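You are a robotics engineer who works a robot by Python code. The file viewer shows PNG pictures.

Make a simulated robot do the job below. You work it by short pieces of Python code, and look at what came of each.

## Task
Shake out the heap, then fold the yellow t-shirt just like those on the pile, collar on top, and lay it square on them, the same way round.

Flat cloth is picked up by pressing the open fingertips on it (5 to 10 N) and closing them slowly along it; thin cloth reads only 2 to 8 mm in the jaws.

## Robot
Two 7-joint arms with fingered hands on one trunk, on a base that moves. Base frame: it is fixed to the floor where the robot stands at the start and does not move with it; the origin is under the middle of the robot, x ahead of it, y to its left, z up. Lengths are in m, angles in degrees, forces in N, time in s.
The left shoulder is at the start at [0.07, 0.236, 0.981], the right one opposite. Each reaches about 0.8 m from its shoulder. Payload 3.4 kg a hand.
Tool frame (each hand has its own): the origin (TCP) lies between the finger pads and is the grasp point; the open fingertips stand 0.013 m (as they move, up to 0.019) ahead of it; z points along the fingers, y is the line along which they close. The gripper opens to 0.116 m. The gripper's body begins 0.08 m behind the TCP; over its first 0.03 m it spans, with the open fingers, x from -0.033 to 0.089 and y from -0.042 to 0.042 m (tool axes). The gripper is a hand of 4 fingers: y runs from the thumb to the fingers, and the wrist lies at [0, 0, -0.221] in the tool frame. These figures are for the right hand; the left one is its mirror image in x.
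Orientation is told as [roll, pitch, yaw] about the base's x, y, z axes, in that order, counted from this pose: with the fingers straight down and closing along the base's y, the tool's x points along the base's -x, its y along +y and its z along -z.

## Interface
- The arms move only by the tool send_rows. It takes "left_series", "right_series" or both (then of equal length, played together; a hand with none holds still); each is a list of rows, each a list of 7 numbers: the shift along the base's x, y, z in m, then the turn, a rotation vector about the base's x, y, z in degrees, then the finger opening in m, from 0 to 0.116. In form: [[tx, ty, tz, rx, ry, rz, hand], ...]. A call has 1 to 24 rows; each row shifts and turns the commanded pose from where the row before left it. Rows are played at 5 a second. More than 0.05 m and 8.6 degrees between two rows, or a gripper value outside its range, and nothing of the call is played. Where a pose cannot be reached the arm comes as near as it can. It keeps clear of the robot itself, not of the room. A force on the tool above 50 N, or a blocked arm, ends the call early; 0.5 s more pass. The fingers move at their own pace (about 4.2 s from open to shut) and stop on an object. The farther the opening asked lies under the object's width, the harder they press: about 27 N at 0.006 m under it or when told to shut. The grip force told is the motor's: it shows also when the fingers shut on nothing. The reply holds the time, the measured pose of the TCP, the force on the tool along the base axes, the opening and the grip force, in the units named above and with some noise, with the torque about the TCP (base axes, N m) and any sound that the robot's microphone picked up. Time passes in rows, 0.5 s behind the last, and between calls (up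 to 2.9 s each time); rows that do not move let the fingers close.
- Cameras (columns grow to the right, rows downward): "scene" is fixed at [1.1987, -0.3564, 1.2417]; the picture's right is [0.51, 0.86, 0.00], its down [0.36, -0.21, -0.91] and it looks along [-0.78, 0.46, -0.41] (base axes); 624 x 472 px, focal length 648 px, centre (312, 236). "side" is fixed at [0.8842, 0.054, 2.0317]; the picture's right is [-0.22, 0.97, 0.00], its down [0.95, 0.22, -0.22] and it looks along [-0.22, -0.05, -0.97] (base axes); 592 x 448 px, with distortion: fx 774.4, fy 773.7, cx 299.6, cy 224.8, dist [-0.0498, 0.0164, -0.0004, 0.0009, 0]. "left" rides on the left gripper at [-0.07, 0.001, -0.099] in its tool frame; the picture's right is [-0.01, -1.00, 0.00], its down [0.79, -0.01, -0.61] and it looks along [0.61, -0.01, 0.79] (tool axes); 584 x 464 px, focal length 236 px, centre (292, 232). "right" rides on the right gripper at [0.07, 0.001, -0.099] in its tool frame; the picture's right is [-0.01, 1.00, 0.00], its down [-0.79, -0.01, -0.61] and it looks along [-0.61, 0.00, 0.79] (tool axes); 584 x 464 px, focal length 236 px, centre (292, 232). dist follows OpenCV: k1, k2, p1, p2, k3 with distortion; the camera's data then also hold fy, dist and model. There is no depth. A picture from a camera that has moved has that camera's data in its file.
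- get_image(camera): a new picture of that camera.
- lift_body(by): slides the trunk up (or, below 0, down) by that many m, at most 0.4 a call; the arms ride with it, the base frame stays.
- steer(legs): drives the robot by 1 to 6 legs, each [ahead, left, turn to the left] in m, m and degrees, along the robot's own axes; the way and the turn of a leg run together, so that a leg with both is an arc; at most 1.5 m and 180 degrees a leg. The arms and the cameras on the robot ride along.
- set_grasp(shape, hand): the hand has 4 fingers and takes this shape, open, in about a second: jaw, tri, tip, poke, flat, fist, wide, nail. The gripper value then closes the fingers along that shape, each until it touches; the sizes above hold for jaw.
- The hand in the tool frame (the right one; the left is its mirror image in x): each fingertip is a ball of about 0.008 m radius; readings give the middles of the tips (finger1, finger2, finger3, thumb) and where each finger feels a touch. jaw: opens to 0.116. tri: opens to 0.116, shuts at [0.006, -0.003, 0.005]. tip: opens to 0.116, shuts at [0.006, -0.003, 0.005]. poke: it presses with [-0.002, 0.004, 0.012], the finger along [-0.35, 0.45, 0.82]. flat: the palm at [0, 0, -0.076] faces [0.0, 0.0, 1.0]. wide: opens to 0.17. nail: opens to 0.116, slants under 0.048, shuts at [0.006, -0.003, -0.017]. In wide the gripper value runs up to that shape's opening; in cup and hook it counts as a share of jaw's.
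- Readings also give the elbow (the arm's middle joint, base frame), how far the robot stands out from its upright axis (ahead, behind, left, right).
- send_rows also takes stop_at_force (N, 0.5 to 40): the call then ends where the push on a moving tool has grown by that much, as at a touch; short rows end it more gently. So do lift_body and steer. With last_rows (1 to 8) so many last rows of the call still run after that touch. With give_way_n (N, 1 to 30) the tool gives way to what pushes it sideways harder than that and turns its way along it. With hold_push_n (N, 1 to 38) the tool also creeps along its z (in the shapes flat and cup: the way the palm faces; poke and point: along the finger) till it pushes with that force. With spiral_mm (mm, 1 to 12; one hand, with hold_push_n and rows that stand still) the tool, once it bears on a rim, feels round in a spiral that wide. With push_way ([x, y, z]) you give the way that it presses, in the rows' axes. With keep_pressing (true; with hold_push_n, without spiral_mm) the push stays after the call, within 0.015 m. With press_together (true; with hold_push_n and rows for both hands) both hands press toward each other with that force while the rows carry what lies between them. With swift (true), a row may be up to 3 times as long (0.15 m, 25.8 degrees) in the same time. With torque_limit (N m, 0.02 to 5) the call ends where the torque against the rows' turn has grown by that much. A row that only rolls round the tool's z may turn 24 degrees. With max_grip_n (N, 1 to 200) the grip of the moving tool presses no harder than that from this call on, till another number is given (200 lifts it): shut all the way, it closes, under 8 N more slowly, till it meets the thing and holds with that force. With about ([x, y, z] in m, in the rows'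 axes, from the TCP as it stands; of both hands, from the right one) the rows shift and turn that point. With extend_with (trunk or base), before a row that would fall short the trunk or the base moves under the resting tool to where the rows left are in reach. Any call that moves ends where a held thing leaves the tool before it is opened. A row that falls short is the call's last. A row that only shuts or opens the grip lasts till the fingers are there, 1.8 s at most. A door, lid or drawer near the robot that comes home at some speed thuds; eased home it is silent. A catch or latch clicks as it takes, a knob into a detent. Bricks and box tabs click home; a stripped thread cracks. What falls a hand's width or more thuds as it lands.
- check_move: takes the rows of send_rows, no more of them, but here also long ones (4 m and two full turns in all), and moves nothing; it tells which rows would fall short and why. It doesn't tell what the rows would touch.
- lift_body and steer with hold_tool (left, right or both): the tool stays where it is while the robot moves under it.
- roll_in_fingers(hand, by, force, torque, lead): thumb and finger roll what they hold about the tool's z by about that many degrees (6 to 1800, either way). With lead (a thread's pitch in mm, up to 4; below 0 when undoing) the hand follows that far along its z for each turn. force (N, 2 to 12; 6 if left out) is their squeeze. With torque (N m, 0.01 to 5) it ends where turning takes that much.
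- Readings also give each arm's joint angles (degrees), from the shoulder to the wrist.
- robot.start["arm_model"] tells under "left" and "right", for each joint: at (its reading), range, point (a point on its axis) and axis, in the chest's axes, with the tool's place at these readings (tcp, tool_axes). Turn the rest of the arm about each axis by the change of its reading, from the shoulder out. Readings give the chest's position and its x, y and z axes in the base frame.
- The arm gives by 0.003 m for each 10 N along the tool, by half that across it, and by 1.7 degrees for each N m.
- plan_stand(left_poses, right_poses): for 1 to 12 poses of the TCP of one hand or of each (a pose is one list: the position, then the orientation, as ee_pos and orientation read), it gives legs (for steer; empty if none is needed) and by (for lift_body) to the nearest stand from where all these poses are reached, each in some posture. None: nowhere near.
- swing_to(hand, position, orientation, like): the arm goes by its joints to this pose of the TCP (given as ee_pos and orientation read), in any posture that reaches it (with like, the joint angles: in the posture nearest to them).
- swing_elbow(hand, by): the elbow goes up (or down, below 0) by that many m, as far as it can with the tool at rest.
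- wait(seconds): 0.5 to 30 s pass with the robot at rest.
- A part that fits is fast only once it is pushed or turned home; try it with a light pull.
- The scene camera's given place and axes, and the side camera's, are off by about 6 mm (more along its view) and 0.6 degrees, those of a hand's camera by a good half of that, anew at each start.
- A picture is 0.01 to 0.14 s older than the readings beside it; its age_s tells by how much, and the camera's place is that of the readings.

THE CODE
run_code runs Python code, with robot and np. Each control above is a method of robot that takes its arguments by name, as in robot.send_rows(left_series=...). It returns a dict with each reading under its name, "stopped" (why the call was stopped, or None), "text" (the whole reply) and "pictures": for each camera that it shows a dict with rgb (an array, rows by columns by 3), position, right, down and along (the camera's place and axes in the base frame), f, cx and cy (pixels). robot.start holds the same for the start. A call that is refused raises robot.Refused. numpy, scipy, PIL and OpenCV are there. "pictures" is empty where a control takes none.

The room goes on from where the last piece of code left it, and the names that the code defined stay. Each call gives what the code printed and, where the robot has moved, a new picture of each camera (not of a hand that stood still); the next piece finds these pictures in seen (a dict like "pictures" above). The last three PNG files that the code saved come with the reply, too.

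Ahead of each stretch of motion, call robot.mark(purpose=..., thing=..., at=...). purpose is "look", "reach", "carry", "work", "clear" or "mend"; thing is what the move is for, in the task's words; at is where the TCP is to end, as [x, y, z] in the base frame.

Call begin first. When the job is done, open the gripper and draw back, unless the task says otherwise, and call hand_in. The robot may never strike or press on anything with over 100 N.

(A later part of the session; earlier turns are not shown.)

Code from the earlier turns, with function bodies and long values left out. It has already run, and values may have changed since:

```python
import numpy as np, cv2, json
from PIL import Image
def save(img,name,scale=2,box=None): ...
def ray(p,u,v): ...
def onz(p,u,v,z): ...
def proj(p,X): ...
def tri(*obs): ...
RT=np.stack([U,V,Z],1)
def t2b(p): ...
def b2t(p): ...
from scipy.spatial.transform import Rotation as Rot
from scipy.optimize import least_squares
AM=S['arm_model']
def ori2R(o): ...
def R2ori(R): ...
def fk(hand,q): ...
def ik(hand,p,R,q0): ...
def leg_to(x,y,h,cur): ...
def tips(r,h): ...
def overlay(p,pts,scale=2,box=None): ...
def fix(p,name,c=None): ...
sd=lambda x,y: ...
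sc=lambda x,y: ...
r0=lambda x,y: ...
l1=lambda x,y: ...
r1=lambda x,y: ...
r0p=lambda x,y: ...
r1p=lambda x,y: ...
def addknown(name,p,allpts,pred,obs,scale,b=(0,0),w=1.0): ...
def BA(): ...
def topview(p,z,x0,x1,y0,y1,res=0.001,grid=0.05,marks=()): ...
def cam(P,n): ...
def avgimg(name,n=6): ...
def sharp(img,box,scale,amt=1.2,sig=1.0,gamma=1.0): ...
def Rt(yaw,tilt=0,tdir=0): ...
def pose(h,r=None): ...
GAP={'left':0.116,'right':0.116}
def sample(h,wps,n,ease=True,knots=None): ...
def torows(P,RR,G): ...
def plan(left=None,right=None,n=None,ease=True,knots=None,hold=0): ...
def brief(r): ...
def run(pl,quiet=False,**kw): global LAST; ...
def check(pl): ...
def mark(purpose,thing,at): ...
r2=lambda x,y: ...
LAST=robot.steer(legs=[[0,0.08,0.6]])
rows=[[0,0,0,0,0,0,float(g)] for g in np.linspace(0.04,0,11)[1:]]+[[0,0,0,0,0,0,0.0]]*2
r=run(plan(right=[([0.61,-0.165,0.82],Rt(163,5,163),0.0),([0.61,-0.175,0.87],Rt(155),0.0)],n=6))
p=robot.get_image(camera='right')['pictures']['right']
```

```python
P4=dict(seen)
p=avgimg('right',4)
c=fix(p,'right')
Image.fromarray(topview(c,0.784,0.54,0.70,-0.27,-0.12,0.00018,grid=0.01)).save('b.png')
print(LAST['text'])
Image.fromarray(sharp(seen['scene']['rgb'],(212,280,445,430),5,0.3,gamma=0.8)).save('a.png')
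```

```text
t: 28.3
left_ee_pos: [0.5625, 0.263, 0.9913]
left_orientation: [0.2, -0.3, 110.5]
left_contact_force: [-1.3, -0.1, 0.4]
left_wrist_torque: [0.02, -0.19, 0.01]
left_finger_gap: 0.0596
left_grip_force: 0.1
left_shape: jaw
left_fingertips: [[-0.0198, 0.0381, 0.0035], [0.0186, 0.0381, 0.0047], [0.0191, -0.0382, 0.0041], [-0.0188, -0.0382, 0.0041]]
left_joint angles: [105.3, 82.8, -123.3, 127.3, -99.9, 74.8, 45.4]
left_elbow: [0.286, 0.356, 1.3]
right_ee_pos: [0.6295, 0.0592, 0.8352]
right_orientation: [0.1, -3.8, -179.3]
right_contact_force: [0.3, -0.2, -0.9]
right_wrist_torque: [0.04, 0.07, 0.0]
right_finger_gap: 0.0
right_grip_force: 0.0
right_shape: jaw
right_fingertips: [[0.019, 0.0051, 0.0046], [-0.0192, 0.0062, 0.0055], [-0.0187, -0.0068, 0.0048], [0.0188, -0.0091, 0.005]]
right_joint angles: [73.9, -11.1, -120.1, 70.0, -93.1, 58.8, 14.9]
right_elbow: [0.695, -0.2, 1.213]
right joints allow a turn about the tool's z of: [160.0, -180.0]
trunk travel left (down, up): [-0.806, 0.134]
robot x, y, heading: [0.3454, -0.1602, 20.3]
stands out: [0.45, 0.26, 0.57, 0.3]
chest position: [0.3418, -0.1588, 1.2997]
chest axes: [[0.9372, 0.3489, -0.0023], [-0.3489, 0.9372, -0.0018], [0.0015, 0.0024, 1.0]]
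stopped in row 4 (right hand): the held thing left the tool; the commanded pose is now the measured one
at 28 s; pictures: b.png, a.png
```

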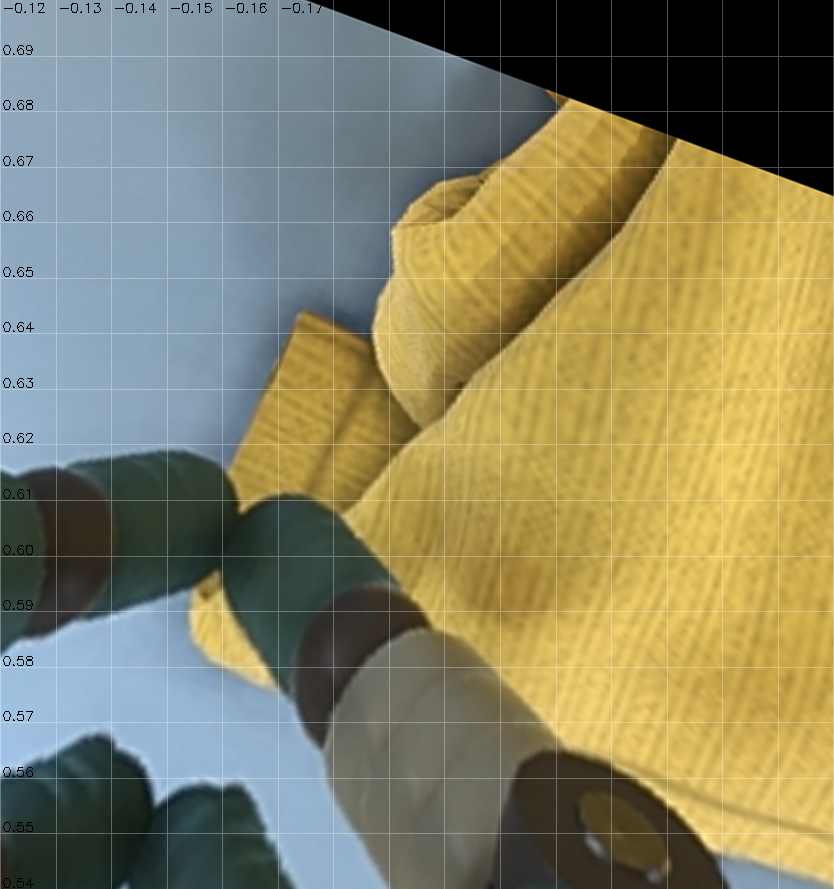

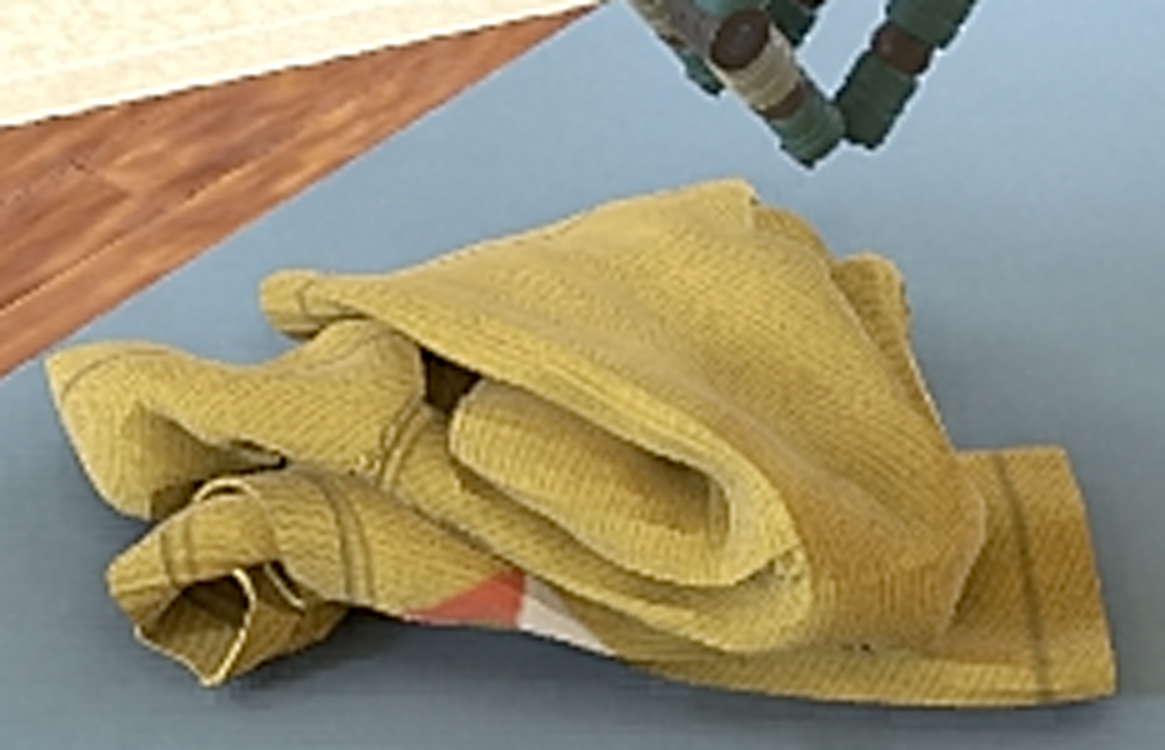

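```python
GAP['right']=0.0
mark('mend','pinch the hem of the yellow t-shirt again',[0.606,-0.19,0.797])
run(plan(right=[([0.607,-0.186,0.833],Rt(160,3,250),0.035),([0.606,-0.190,0.812],Rt(160,5,250),0.046)],n=9,knots=[0.65,1],hold=1),quiet=True)
r=run({'right_series':[[0,0,0,0,0,0,0.046]]*7},hold_push_n=8)
print(tips(LAST,'right')@RT)
save(robot.get_image(camera='right')['pictures']['right']['rgb'],'a.png',4,(160,80,440,300))
rows=[[0,0,0,0,0,0,float(g)] for g in np.linspace(0.046,0,13)[1:]]+[[0,0,0,0,0,0,0.0]]*2
mark('mend','pinch the hem of the yellow t-shirt again',[0.606,-0.19,0.795])
r=run({'right_series':rows},hold_push_n=8)
print([l for l in r['text'].split('\n') if 'right_finger' in l or 'touch' in l])
save(robot.get_image(camera='right')['pictures']['right']['rgb'],'b.png',4,(160,80,440,300))
```

```text
t 32.8 stopped None
left [0.6192 0.0472 0.9912] z [-0.    0.01 -1.  ] y [-1.  0.  0.] F [-1.2  0.2  0.4] gap 0.0596 grip 0.0 q [105, 83, -123, 127, -100, 75, 45]
right [ 0.6056 -0.1908  0.8024] z [-0.03 -0.08 -1.  ] y [-0.34 -0.94  0.09] F [0.4 0.1 1. ] gap 0.0449 grip 0.1 q [69, -12, -122, 66, -99, 62, 16]
  | right joints allow a turn about the tool's z of: [160.0, -180.0]
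[[ 0.61293103 -0.22650422  0.80107897]
 [ 0.57742876 -0.21353348  0.79960958]
 [ 0.59758705 -0.15585507  0.79457122]
 [ 0.63385321 -0.16878102  0.7949117 ]]
t 34.6 stopped stopped in row 3 (right hand): the held thing left the tool; the commanded pose is now the measured one
left [0.6191 0.0472 0.9912] z [-0.    0.01 -1.  ] y [-1.  0.  0.] F [-1.2  0.   0.1] gap 0.0596 grip 0.0 q [105, 83, -123, 127, -100, 75, 45]
right [ 0.6054 -0.1912  0.7989] z [-0.03 -0.08 -1.  ] y [-0.34 -0.94  0.08] F [0.4 0.2 3.2] gap 0.0338 grip 0.0 q [68, -12, -122, 66, -99, 62, 16]
  | right joints allow a turn about the tool's z of: [160.0, -180.0]
  | stopped in row 3 (right hand): the held thing left the tool; the commanded pose is now the measured one
['right_finger_gap: 0.0338', 'right_fingertips: [[0.0187, 0.0266, 0.0044], [-0.0189, 0.0254, 0.0046], [-0.0183, -0.0249, 0.0052], [0.0192, -0.0257, 0.005]]']
at 35 s; pictures: scene, right, side, a.png, b.png
```

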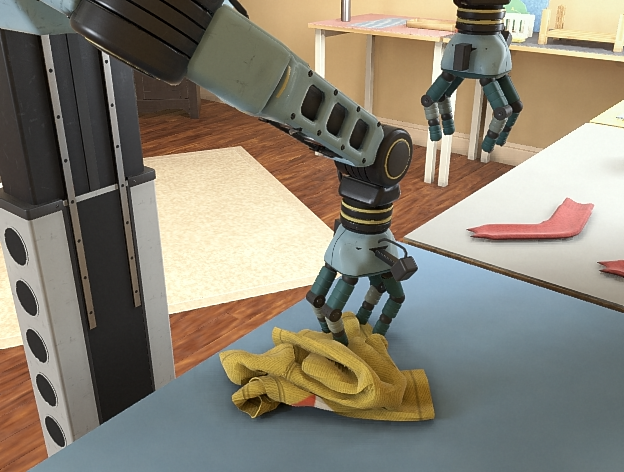

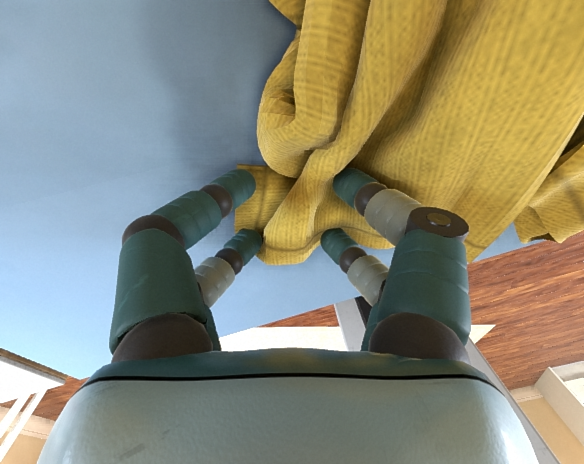

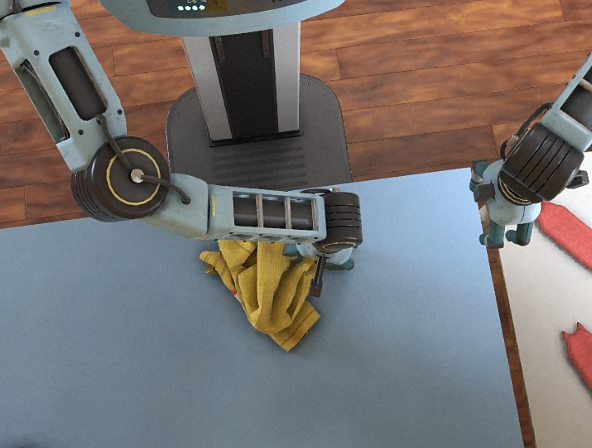

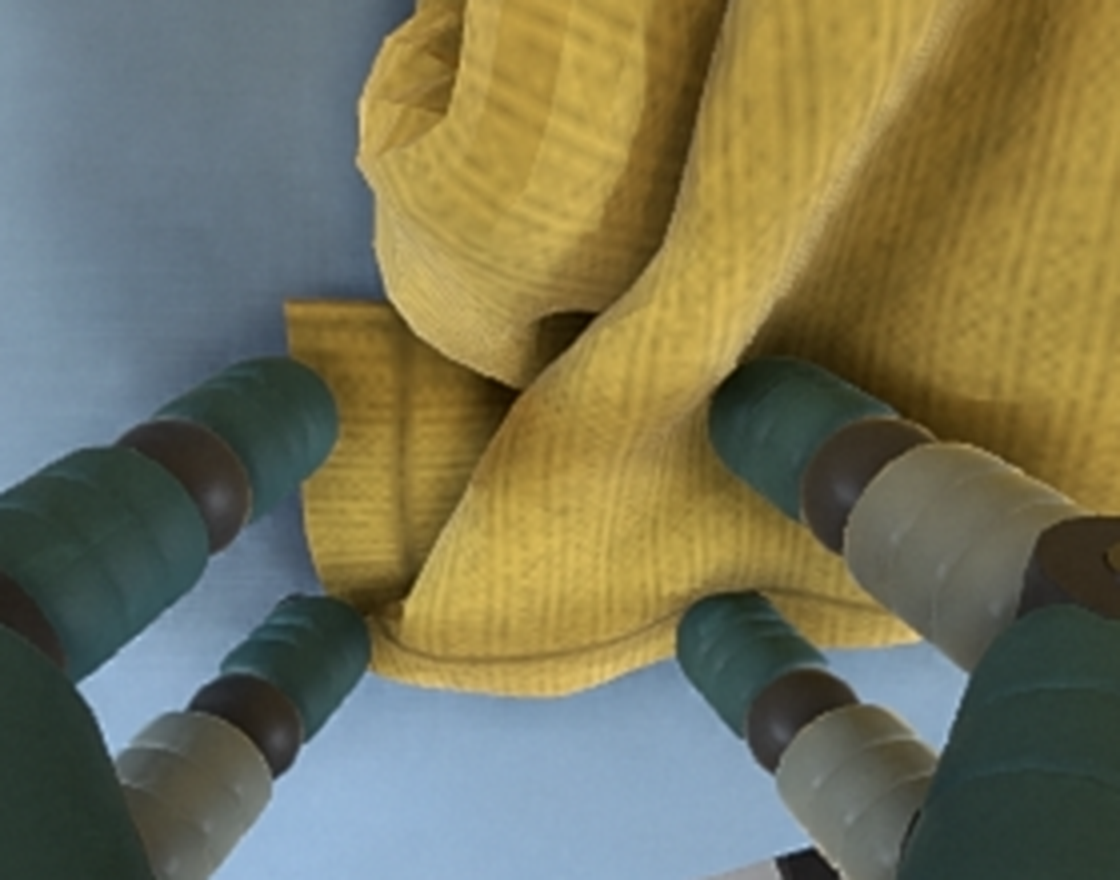

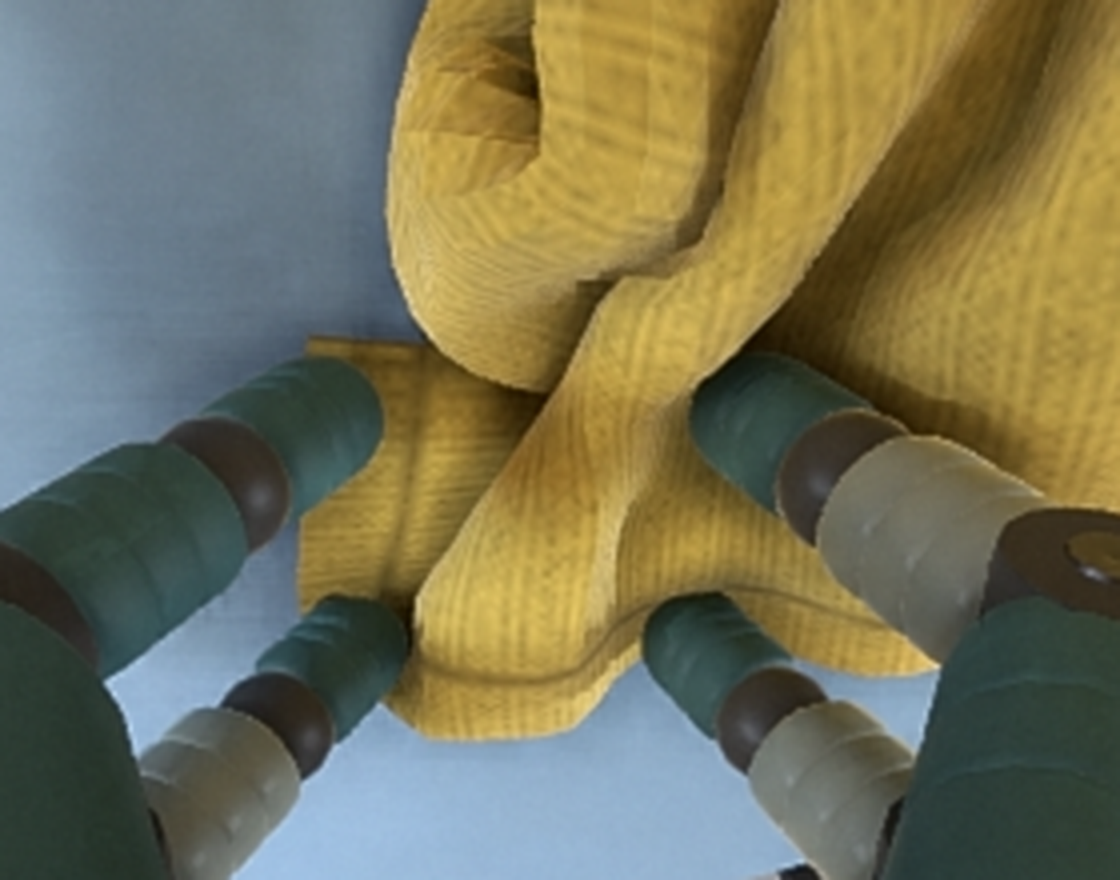

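```python
GAP['right']=0.034
rows=[[0,0,0,0,0,0,0.034]]*3+[[0,0,0,0,0,0,float(g)] for g in np.linspace(0.034,0,10)[1:]]+[[0,0,0,0,0,0,0.0]]*2
r=run({'right_series':rows},hold_push_n=8)
print([l for l in r['text'].split('\n') if 'right_finger' in l or 'touch' in l])
save(robot.get_image(camera='right')['pictures']['right']['rgb'],'b.png',4,(160,80,440,300))
```

```text
t 40.4 stopped None
left [0.6189 0.047  0.9914] z [-0.    0.01 -1.  ] y [-1.  0.  0.] F [-1.3  0.4  0.3] gap 0.0596 grip 0.1 q [105, 83, -123, 127, -100, 75, 45]
right [ 0.6051 -0.1922  0.7955] z [-0.03 -0.08 -1.  ] y [-0.34 -0.94  0.09] F [-0.3 -2.6  8. ] gap 0.011 grip 27.6 q [68, -13, -122, 65, -99, 62, 16]
  | right joints allow a turn about the tool's z of: [160.0, -180.0]
['right_finger_gap: 0.011', 'right_fingertips: [[0.0191, 0.0059, 0.0006], [-0.0192, 0.0101, 0.003], [-0.0189, -0.0088, 0.0031], [0.0192, -0.01, 0.0028]]']
at 41 s; pictures: scene, right, side, b.png
```

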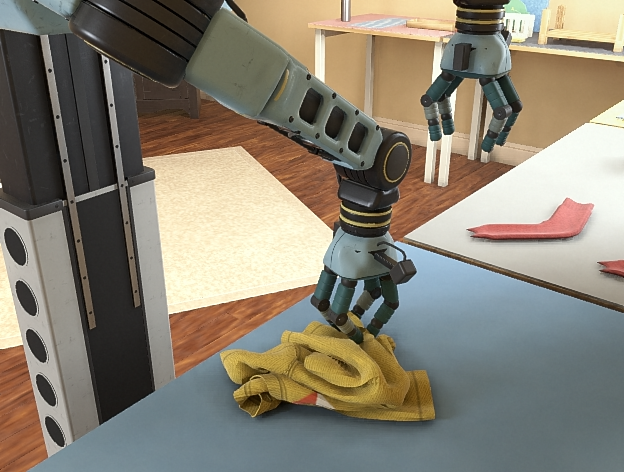

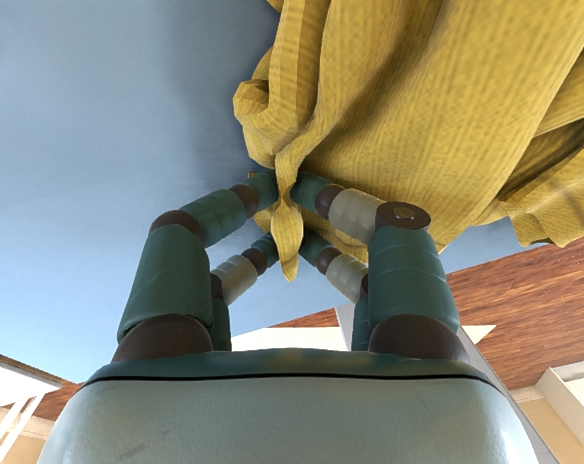

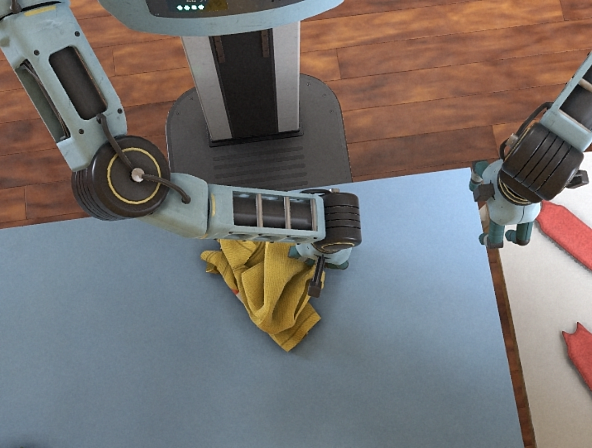

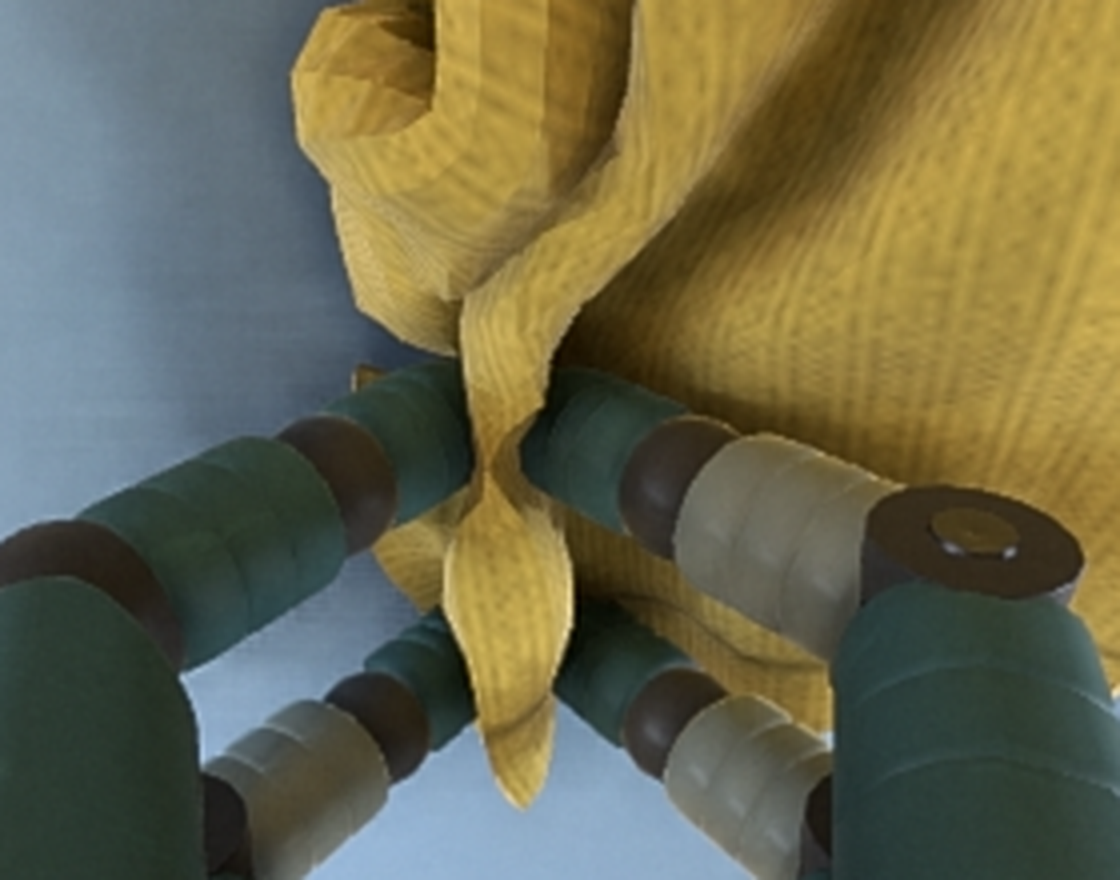

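```python
mark('work','lift the heap by its hem',[0.62,-0.35,0.96])
r=run(plan(right=[([0.605,-0.20,0.83],Rt(160,2,250),0.0),([0.61,-0.26,0.92],Rt(160),0.0),([0.62,-0.35,0.96],Rt(160),0.0)],n=12))
```

```text
t 43.5 stopped None
left [0.6192 0.0471 0.9912] z [-0.    0.01 -1.  ] y [-1.  0.  0.] F [-0.8  0.2  0.1] gap 0.0596 grip 0.1 q [105, 83, -123, 127, -100, 75, 45]
right [ 0.6197 -0.3498  0.9578] z [ 0.    0.01 -1.  ] y [-0.34 -0.94 -0.01] F [ 0.3 -0.6  0.1] gap 0.0109 grip 27.4 q [96, 30, -118, 118, -98, 65, 18]
  | right joints allow a turn about the tool's z of: [160.0, -190.0]
at 44 s; pictures: scene, right, side
```

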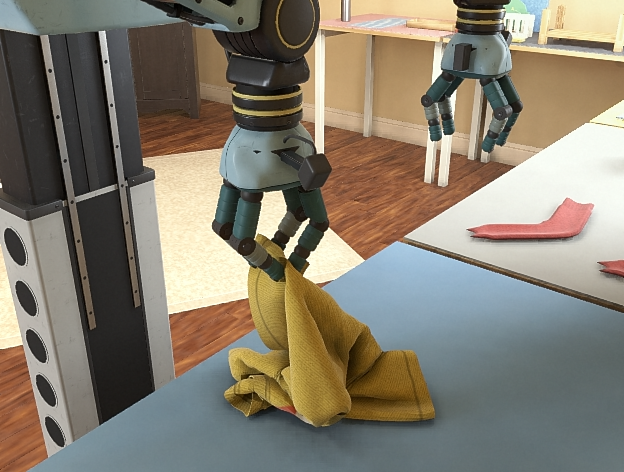

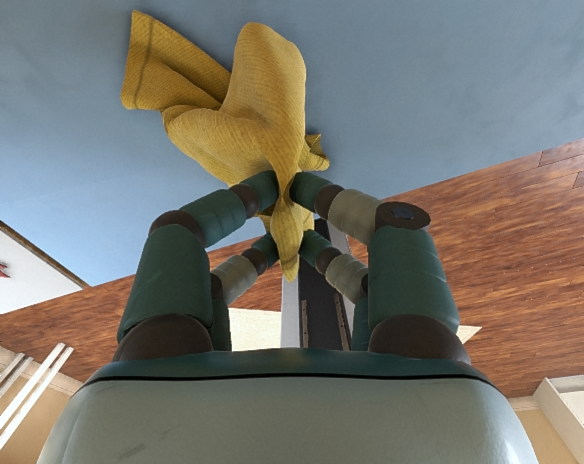

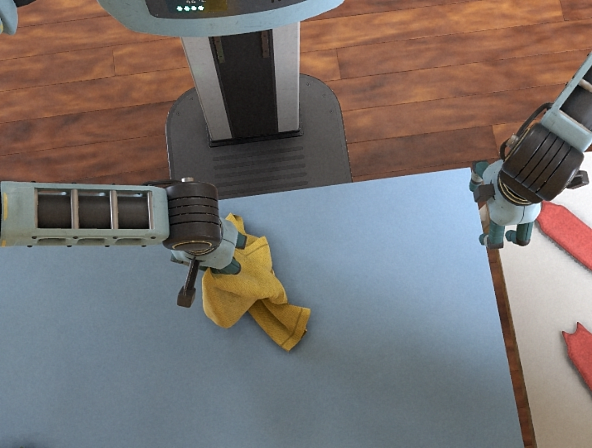

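```python
def snap(n=3,names=('scene','side','left','right')):
    return {k:fix(avgimg(k,n),k) for k in names}
def crop_at(c,X,half,scale,amt=0.5,sig=1.0,gamma=0.85,rot=0):
    u,v=proj(c,t2b(X)); H,W=c['rgb'].shape[:2]
    b=(int(max(0,u-half)),int(max(0,v-half)),int(min(W,u+half)),int(min(H,v+half)))
    print('box',b,'scale',scale)
    im=sharp(c['rgb'],b,scale,amt,sig,gamma)
    return np.rot90(im,rot).copy()
C=snap()
Image.fromarray(crop_at(C['left'],[0.62,-0.3,0.86],90,6,2.0,1.3)).save('a.png')
Image.fromarray(crop_at(C['side'],[0.63,-0.29,0.82],90,6)).save('b.png')
Image.fromarray(crop_at(C['scene'],[0.63,-0.29,0.86],130,4)).save('c.png')
```

```text
box (201, 245, 381, 425) scale 6
box (169, 181, 349, 361) scale 6
box (189, 194, 449, 454) scale 4
at 44 s; pictures: a.png, b.png, c.png
```

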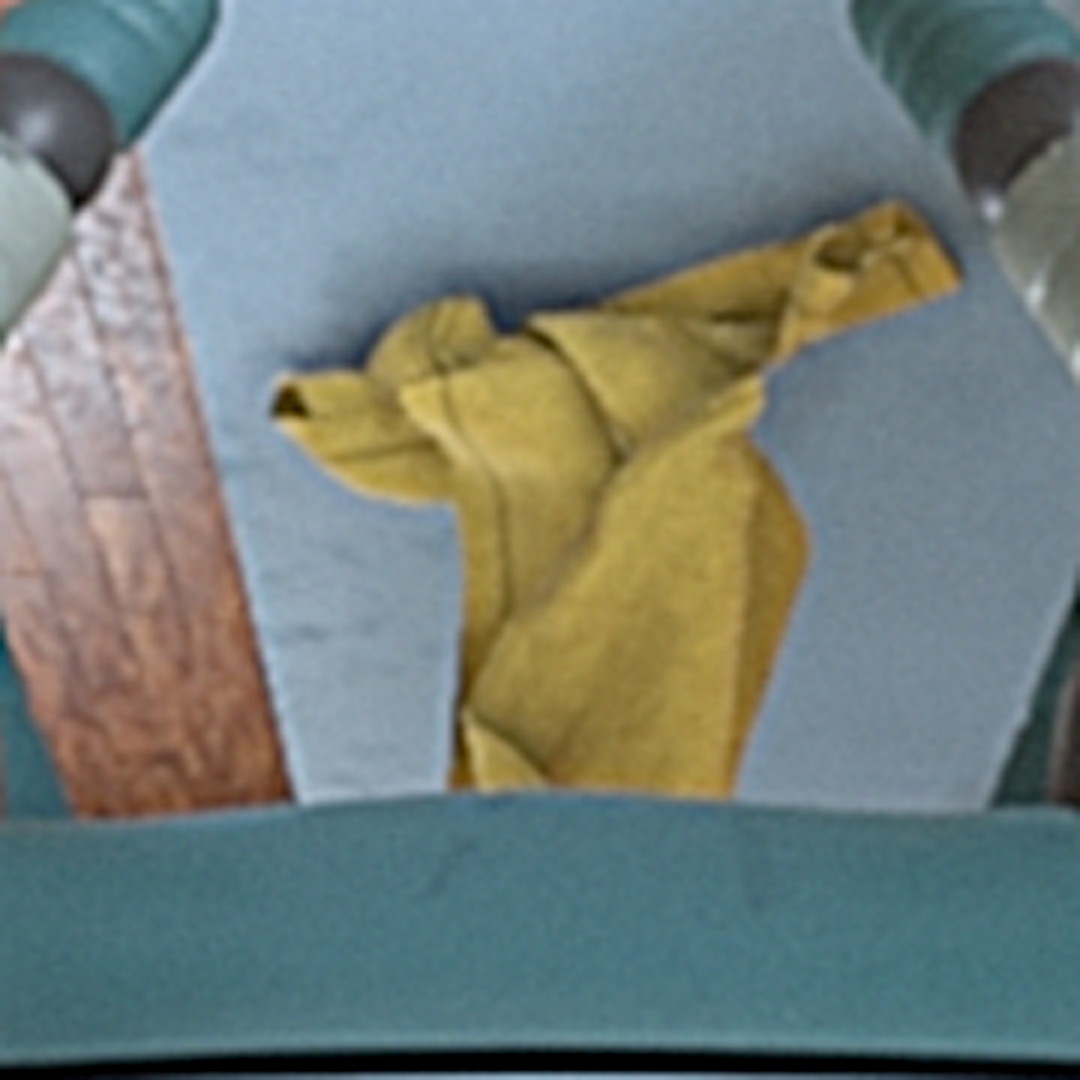

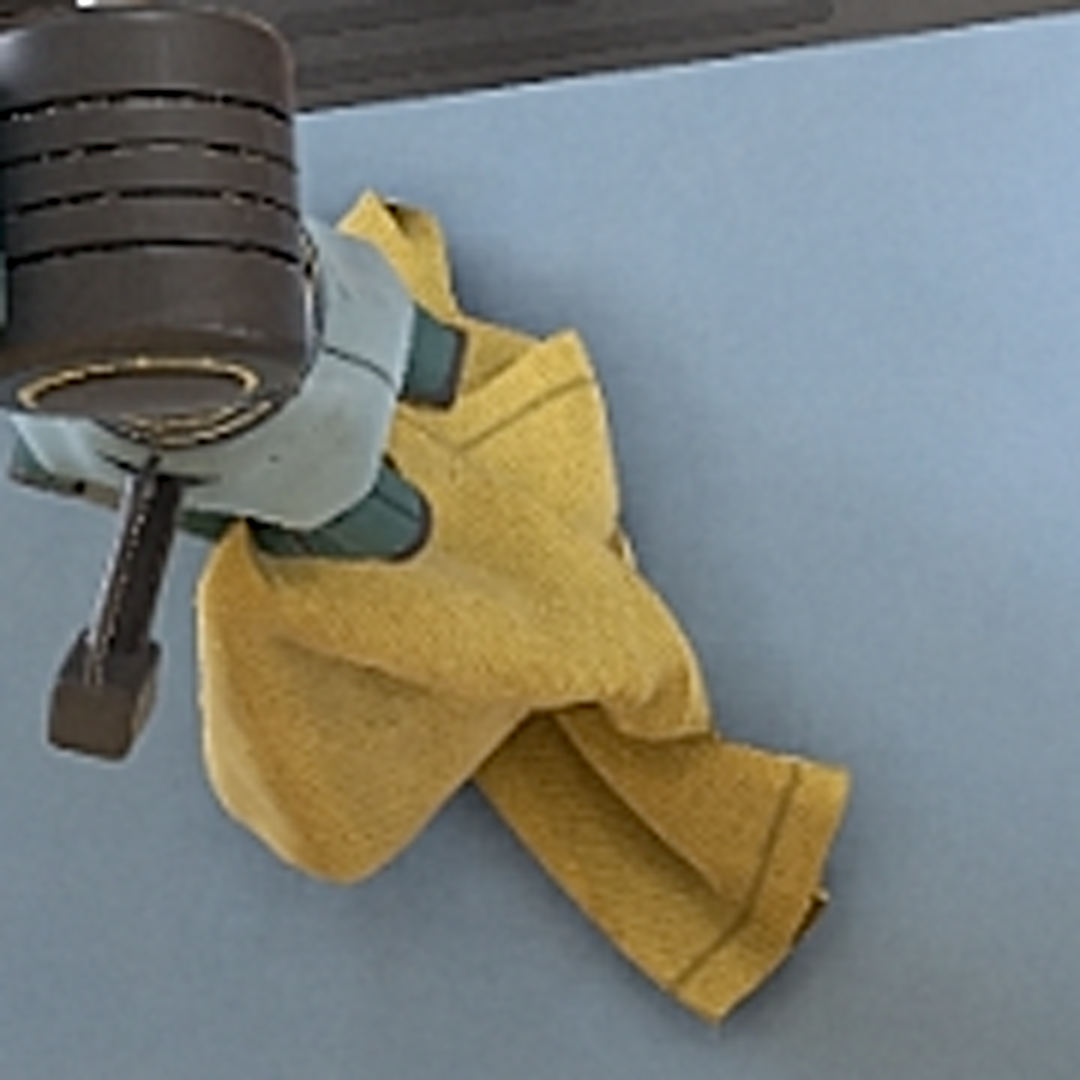

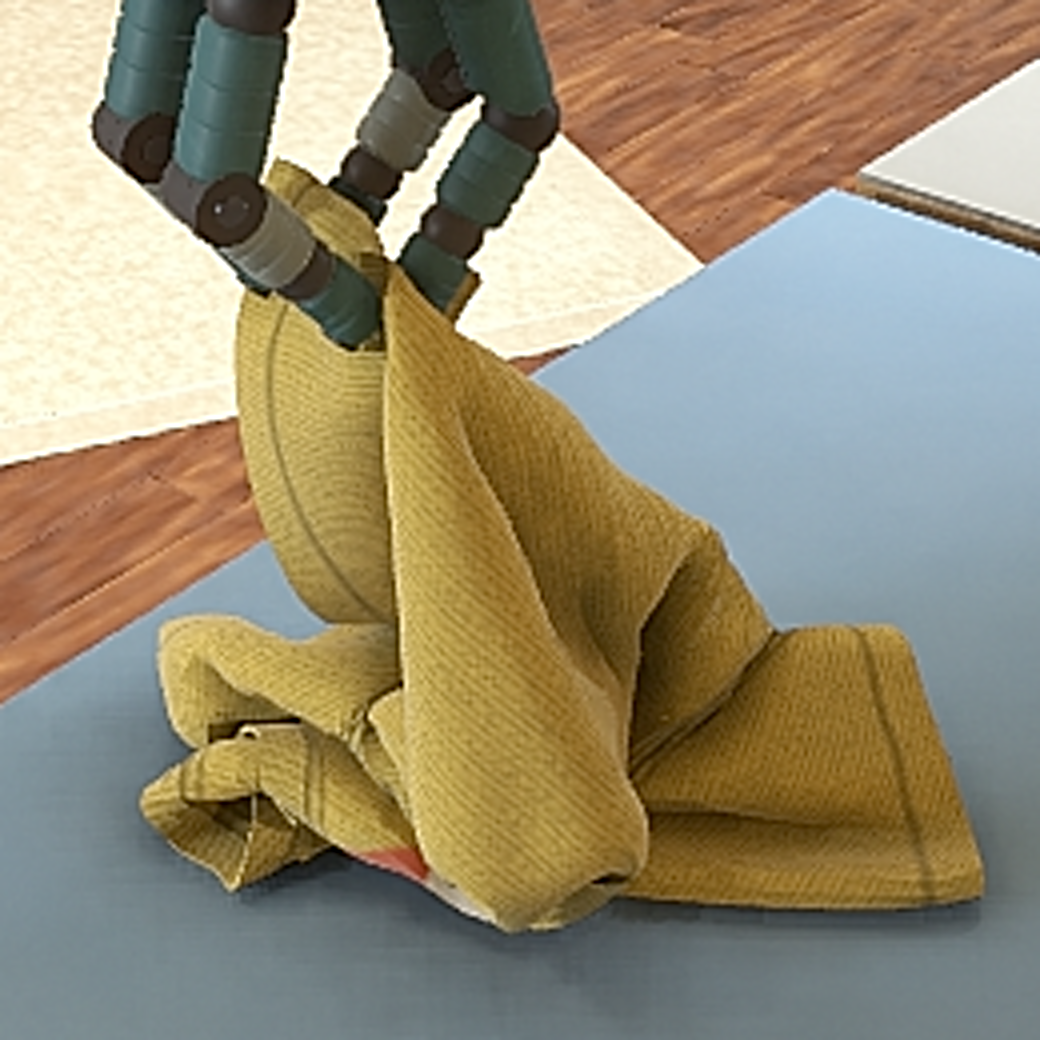

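```python
L_=lambda x,y:(C['left'],201+x/6,245+y/6)
S_=lambda x,y:(C['side'],169+x/6,181+y/6)
def T3(*o):
    X,e=tri(*o); return b2t(X).round(4),np.round(e,4)
print('T',T3(L_(398,390),S_(577,330)))
print('stitch end',T3(L_(440,378),S_(595,375)))
def epi(a,cb,zs):
    return [ (round(z,3),b2t(onz(*a,z)).round(3)[:2].tolist(),cb(onz(*a,z))) for z in zs]
toL=lambda X:((proj(C['left'],X)-[201,245])*6).round().tolist()
for pt in [(577,330),(605,420),(617,520),(500,372),(462,447),(520,410)]:
    print(pt,epi(S_(*pt),toL,[0.80,0.81,0.82,0.83,0.84,0.85,0.86]))
```

```text
T (array([ 0.5744, -0.2736,  0.824 ]), array([0.0012, 0.0012]))
stitch end (array([ 0.5872, -0.2705,  0.8218]), array([0.0007, 0.0007]))
(577, 330) [(0.8, [0.57, -0.274], [395.0, 326.0]), (0.81, [0.572, -0.274], [399.0, 352.0]), (0.82, [0.575, -0.274], [404.0, 378.0]), (0.83, [0.577, -0.273], [408.0, 406.0]), (0.84, [0.579, -0.273], [413.0, 434.0]), (0.85, [0.581, -0.273], [418.0, 464.0]), (0.86, [0.584, -0.273], [423.0, 494.0])]
(605, 420) [(0.8, [0.596, -0.27], [473.0, 319.0]), (0.81, [0.598, -0.269], [478.0, 344.0]), (0.82, [0.6, -0.269], [483.0, 371.0]), (0.83, [0.602, -0.269], [488.0, 398.0]), (0.84, [0.604, -0.269], [494.0, 427.0]), (0.85, [0.606, -0.269], [500.0, 457.0]), (0.86, [0.608, -0.269], [505.0, 487.0])]
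(617, 520) [(0.8, [0.624, -0.27], [557.0, 320.0]), (0.81, [0.626, -0.27], [563.0, 346.0]), (0.82, [0.627, -0.27], [569.0, 372.0]), (0.83, [0.629, -0.27], [575.0, 400.0]), (0.84, [0.631, -0.27], [582.0, 428.0]), (0.85, [0.633, -0.27], [588.0, 458.0]), (0.86, [0.635, -0.27], [595.0, 489.0])]
(500, 372) [(0.8, [0.579, -0.296], [424.0, 367.0]), (0.81, [0.581, -0.296], [429.0, 393.0]), (0.82, [0.583, -0.295], [433.0, 419.0]), (0.83, [0.585, -0.295], [438.0, 446.0]), (0.84, [0.588, -0.295], [443.0, 474.0]), (0.85, [0.59, -0.295], [448.0, 503.0]), (0.86, [0.592, -0.294], [453.0, 533.0])]
(462, 447) [(0.8, [0.598, -0.309], [482.0, 390.0]), (0.81, [0.6, -0.308], [486.0, 415.0]), (0.82, [0.602, -0.308], [491.0, 441.0]), (0.83, [0.604, -0.308], [496.0, 468.0]), (0.84, [0.606, -0.307], [502.0, 496.0]), (0.85, [0.608, -0.307], [507.0, 524.0]), (0.86, [0.61, -0.307], [513.0, 554.0])]
(520, 410) [(0.8, [0.59, -0.292], [457.0, 360.0]), (0.81, [0.592, -0.292], [462.0, 386.0]), (0.82, [0.594, -0.291], [466.0, 412.0]), (0.83, [0.596, -0.291], [471.0, 439.0]), (0.84, [0.598, -0.291], [477.0, 467.0]), (0.85, [0.6, -0.291], [482.0, 496.0]), (0.86, [0.602, -0.29], [487.0, 526.0])]
at 44 s; pictures: none, as the robot has not moved
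```

```python
def Rzx(z,x):
    z=np.array(z,float);z/=np.linalg.norm(z);x=np.array(x,float);x-=z*(x@z);x/=np.linalg.norm(x)
    return np.stack([x,np.cross(z,x),z],1)
Tc=np.array([0.5744,-0.2736,0.824])
for zdir,xdir in [((0.85,-0.1,-0.52),(0.15,-0.88,0.45)),((0.78,-0.3,-0.55),(0.0,-0.88,0.45)),((0.6,-0.6,-0.5),(-0.4,-0.75,0.45))]:
    Rg=Rzx(zdir,xdir); G=np.array([0.598,-0.294,0.828])
    pre=G-0.07*Rg[:,2]
    pl=plan(left=[([0.54,-0.10,0.93],Rt(85,30,-20),0.05),(pre,Rg,0.04),(G,Rg,0.04)])
    print(len(pl['left_series']),Rg.T.round(2).tolist()); check(pl)
```

```text
14 [[0.17, -0.88, 0.44], [-0.5, -0.46, -0.73], [0.85, -0.1, -0.52]]
14 rows: left hand would fall short: row 3, 4, 5, 6, 7, 8, 9 (row 3: joint 4 at its end (1 is at the shoulder); short by 0.007 m and 1.0 degrees; another posture of the arm reaches the last pose; with extend_with the robot looks for a place from which the rows are in reach)
left fingertips at the last pose, as now bent (base frame): [[0.646, -0.072, 0.79], [0.665, -0.101, 0.806], [0.687, -0.055, 0.862], [0.669, -0.025, 0.846]]
13 [[-0.01, -0.89, 0.46], [-0.63, -0.36, -0.69], [0.78, -0.3, -0.55]]
13 rows: left hand would fall short: row 3, 4, 5, 6, 7, 8 (row 3: joint 4 at its end (1 is at the shoulder); short by 0.009 m and 1.0 degrees; another posture of the arm reaches the last pose; with extend_with the robot looks for a place from which the rows are in reach)
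left fingertips at the last pose, as now bent (base frame): [[0.644, -0.069, 0.79], [0.656, -0.101, 0.807], [0.69, -0.059, 0.861], [0.679, -0.027, 0.843]]
13 [[-0.41, -0.79, 0.46], [-0.68, -0.07, -0.73], [0.61, -0.61, -0.51]]
13 rows: left hand would fall short: row 3, 4, 5, 6 (row 3: joint 4 at its end (1 is at the shoulder); short by 0.012 m and 2.0 degrees; another posture of the arm reaches the last pose; with extend_with the robot looks for a place from which the rows are in reach)
left fingertips at the last pose, as now bent (base frame): [[0.645, -0.06, 0.79], [0.642, -0.094, 0.807], [0.688, -0.07, 0.863], [0.692, -0.037, 0.845]]
at 44 s; pictures: scene, side
```

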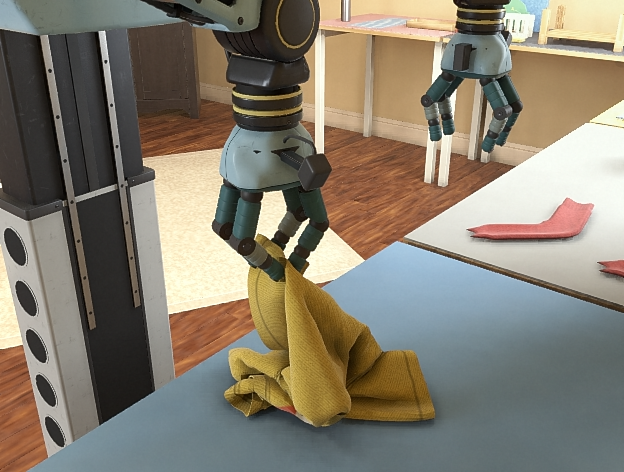

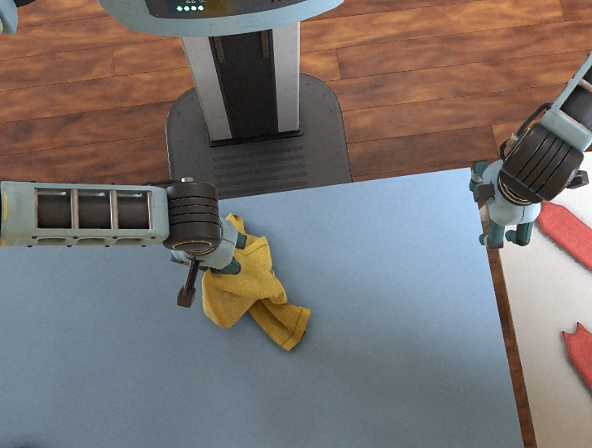

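```python
Rg=Rzx((0.85,-0.03,-0.52),(0.25,-0.87,0.42)); G=np.array([0.598,-0.294,0.828]); pre=G-0.06*Rg[:,2]
print(Rg.T.round(2),pre)
wp=[([0.60,-0.06,0.90],Rt(90,12,0),0.05),([0.555,-0.21,0.875],Rt(92,40,0),0.04),(pre,Rg,0.034)]
check(plan(left=wp+[(G,Rg,0.034)]))
pl=plan(left=wp); t=robot.check_move(**pl)['text']; print(len(pl['left_series']),t)
if 'fall short' not in t:
    mark('reach','second hem corner of the yellow t-shirt',pre); run(pl)
```

```text
[[ 0.23 -0.87  0.43]
 [-0.47 -0.49 -0.74]
 [ 0.85 -0.03 -0.52]] [ 0.54684116 -0.29219439  0.85929717]
16 rows: left hand would fall short: row 13, 14 (row 13: joint 5, 7 at its end (1 is at the shoulder); short by 0.004 m and 4.0 degrees; another posture of the arm reaches the last pose; with extend_with the robot looks for a place from which the rows are in reach)
left fingertips at the last pose, as now bent (base frame): [[0.647, -0.073, 0.79], [0.667, -0.1, 0.806], [0.687, -0.053, 0.862], [0.667, -0.025, 0.846]]
14 left hand would fall short: row 13, 14 (row 13: joint 5, 7 at its end (1 is at the shoulder); short by 0.003 m and 3.0 degrees; another posture of the arm reaches the last pose; with extend_with the robot looks for a place from which the rows are in reach)
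left fingertips at the last pose, as now bent (base frame): [[0.598, -0.089, 0.821], [0.619, -0.117, 0.837], [0.638, -0.07, 0.894], [0.618, -0.042, 0.877]]
at 44 s; pictures: scene, side
```

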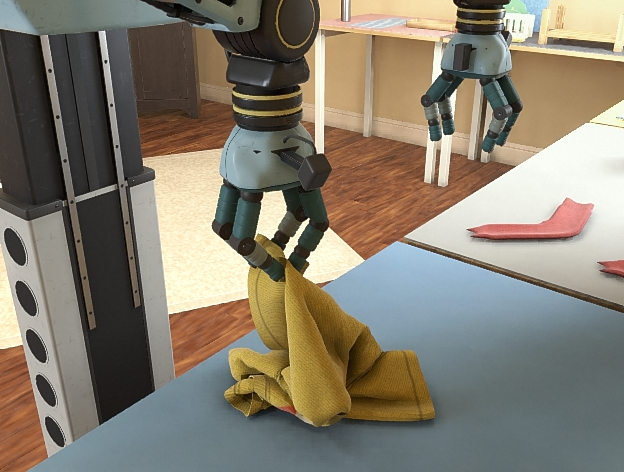

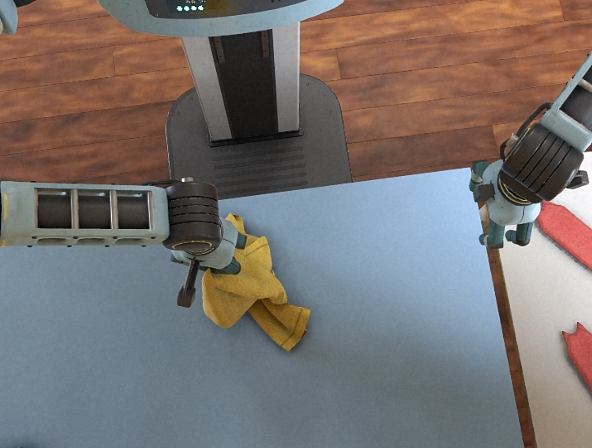

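```python
Rg=Rzx((0.80,-0.22,-0.55),(0.08,-0.89,0.44)); G=np.array([0.597,-0.295,0.829]); pre=G-0.055*Rg[:,2]
print(Rg.T.round(2),pre)
wp=[([0.60,-0.06,0.90],Rt(88,12,-10),0.05),([0.56,-0.20,0.875],Rt(85,40,-12),0.04),(pre,Rg,0.034)]
check(plan(left=wp+[(G,Rg,0.034)]))
pl=plan(left=wp); t=robot.check_move(**pl)['text']; print(len(pl['left_series']),t)
if 'fall short' not in t:
    mark('reach','second hem corner of the yellow t-shirt',pre); run(pl)
    C=snap()
    Image.fromarray(sharp(C['left']['rgb'],(170,90,420,300),4,2.0,1.3)).save('a.png')
```

```text
[[ 0.07 -0.89  0.45]
 [-0.59 -0.4  -0.7 ]
 [ 0.8  -0.22 -0.55]] [ 0.55279842 -0.28284457  0.85938858]
15 rows: left hand would fall short: row 7, 8, 9, 10, 11, 12, 13 (row 7: joint 3, 5 at its end (1 is at the shoulder); short by 0.008 m and 2.0 degrees; another posture of the arm reaches the last pose; with extend_with the robot looks for a place from which the rows are in reach)
left fingertips at the last pose, as now bent (base frame): [[0.644, -0.072, 0.791], [0.659, -0.102, 0.808], [0.689, -0.058, 0.862], [0.675, -0.028, 0.845]]
13 left hand would fall short: row 7, 8, 9, 10, 11, 12, 13 (row 7: joint 3, 5 at its end (1 is at the shoulder); short by 0.021 m and 4.0 degrees; another posture of the arm reaches the last pose; with extend_with the robot looks for a place from which the rows are in reach)
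left fingertips at the last pose, as now bent (base frame): [[0.598, -0.076, 0.822], [0.613, -0.107, 0.839], [0.643, -0.062, 0.892], [0.629, -0.032, 0.875]]
at 44 s; pictures: scene, side
```

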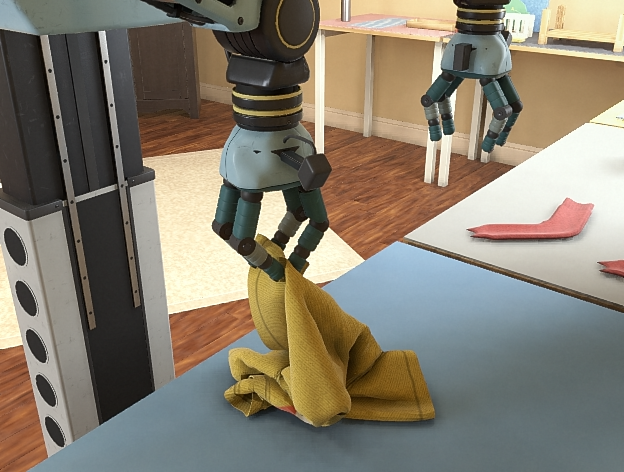

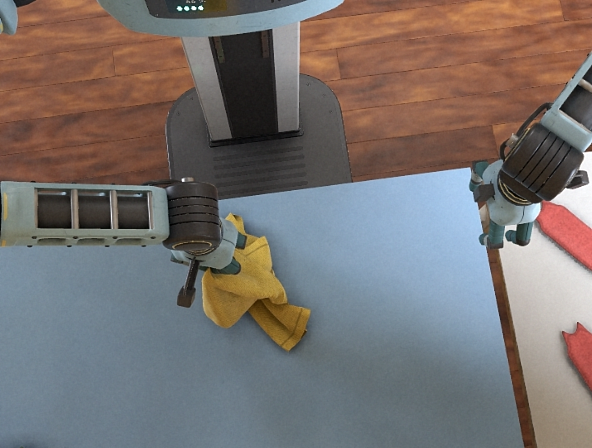

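```python
def tochest(p,R,r=None):
    r=r or LAST; A=np.array(r['chest axes']).T; uu,_,vv=np.linalg.svd(A);A=uu@vv
    return A.T@(t2b(p)-np.array(r['chest position'])), A.T@RT@R, A
def postures(h,p,R,N=40,r=None):
    r=r or LAST
    pc,Rc,A=tochest(p,R,r); rg=np.array(AM[h]['range']); out=[]; rs=np.random.RandomState(0)
    for i in range(N):
        q0=rs.uniform(rg[:,0],rg[:,1])
        def f(q):
            pp,RR,_=fk(h,q); return np.r_[(pp-pc)*100,Rot.from_matrix(RR@Rc.T).as_rotvec()*20]
        s=least_squares(f,q0,bounds=(rg[:,0],rg[:,1]),max_nfev=60)
        if s.cost<1e-3:
            el=b2t(A@fk(h,s.x)[2][3]+np.array(r['chest position'])); out.append((s.x.round().astype(int).tolist(),el.round(2).tolist()))
    return sorted(out,key=lambda a:(np.sign(a[0][5]),a[1][2]))
print(LAST['left_joint angles'],b2t(LAST['left_elbow']))
for a in postures('left',G,Rg,24): print(a)
for mid in ([0.62,-0.14,0.90],[0.60,-0.20,0.89],[0.58,-0.24,0.89]):
  for zz,xx in [((0.85,-0.03,-0.52),(0.25,-0.87,0.42)),((0.76,-0.1,-0.64),(0.25,-0.87,0.42)),((0.70,-0.15,-0.70),(0.2,-0.89,0.38))]:
    Rg=Rzx(zz,xx); pre=G-0.055*Rg[:,2]
    print(mid,zz,robot.check_move(**plan(left=[(mid,Rt(90,15,10),0.05),(pre,Rg,0.034),(G,Rg,0.034)]))['text'].split('\n')[0][:150])
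```

```text
[105.3, 82.9, -123.3, 127.2, -99.9, 74.8, 45.2] [0.39243859 0.23227774 1.3       ]
([-16, 14, -57, 100, -60, -46, -77], [0.27, 0.01, 1.03])
([-22, 10, -51, 100, -62, -41, -81], [0.25, -0.01, 1.04])
([-23, 9, -49, 100, -63, -40, -82], [0.24, -0.01, 1.04])
([-23, 9, -50, 100, -62, -40, -82], [0.24, -0.01, 1.04])
([-34, -3, -36, 100, -67, -26, -94], [0.2, -0.07, 1.06])
([31, 20, -108, 100, -34, -77, -45], [0.46, 0.03, 1.07])
([-38, -9, -32, 100, -67, -20, -100], [0.19, -0.09, 1.07])
([-45, -22, -22, 100, -54, -9, -126], [0.17, -0.15, 1.1])
([-45, -23, -22, 100, -50, -8, -131], [0.17, -0.15, 1.11])
([3, 22, -78, 100, 130, 61, 117], [0.35, 0.04, 1.04])
[0.62, -0.14, 0.9] (0.85, -0.03, -0.52) left hand would fall short: row 13, 14 (row 13: joint 5, 7 at its end (1 is at the shoulder); short by 0.004 m and 3.0 degrees; another posture of the
[0.62, -0.14, 0.9] (0.76, -0.1, -0.64) left hand would fall short: row 13 (row 13: joint 5, 7 at its end (1 is at the shoulder); short by 0.009 m and 4.0 degrees; another posture of the arm
[0.62, -0.14, 0.9] (0.7, -0.15, -0.7) every row is in reach
[0.6, -0.2, 0.89] (0.85, -0.03, -0.52) left hand would fall short: row 15, 16 (row 15: joint 5, 7 at its end (1 is at the shoulder); short by 0.004 m and 3.0 degrees; another posture of the
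[0.6, -0.2, 0.89] (0.76, -0.1, -0.64) left hand would fall short: row 14 (row 14: joint 5, 7 at its end (1 is at the shoulder); short by 0.006 m and 4.0 degrees; another posture of the arm
[0.6, -0.2, 0.89] (0.7, -0.15, -0.7) every row is in reach
[0.58, -0.24, 0.89] (0.85, -0.03, -0.52) left hand would fall short: row 16, 17 (row 16: joint 5, 7 at its end (1 is at the shoulder); short by 0.003 m and 3.0 degrees; another posture of the
[0.58, -0.24, 0.89] (0.76, -0.1, -0.64) left hand would fall short: row 15 (row 15: joint 5, 7 at its end (1 is at the shoulder); short by 0.006 m and 3.0 degrees; another posture of the arm
[0.58, -0.24, 0.89] (0.7, -0.15, -0.7) every row is in reach
at 44 s; pictures: scene, side
```

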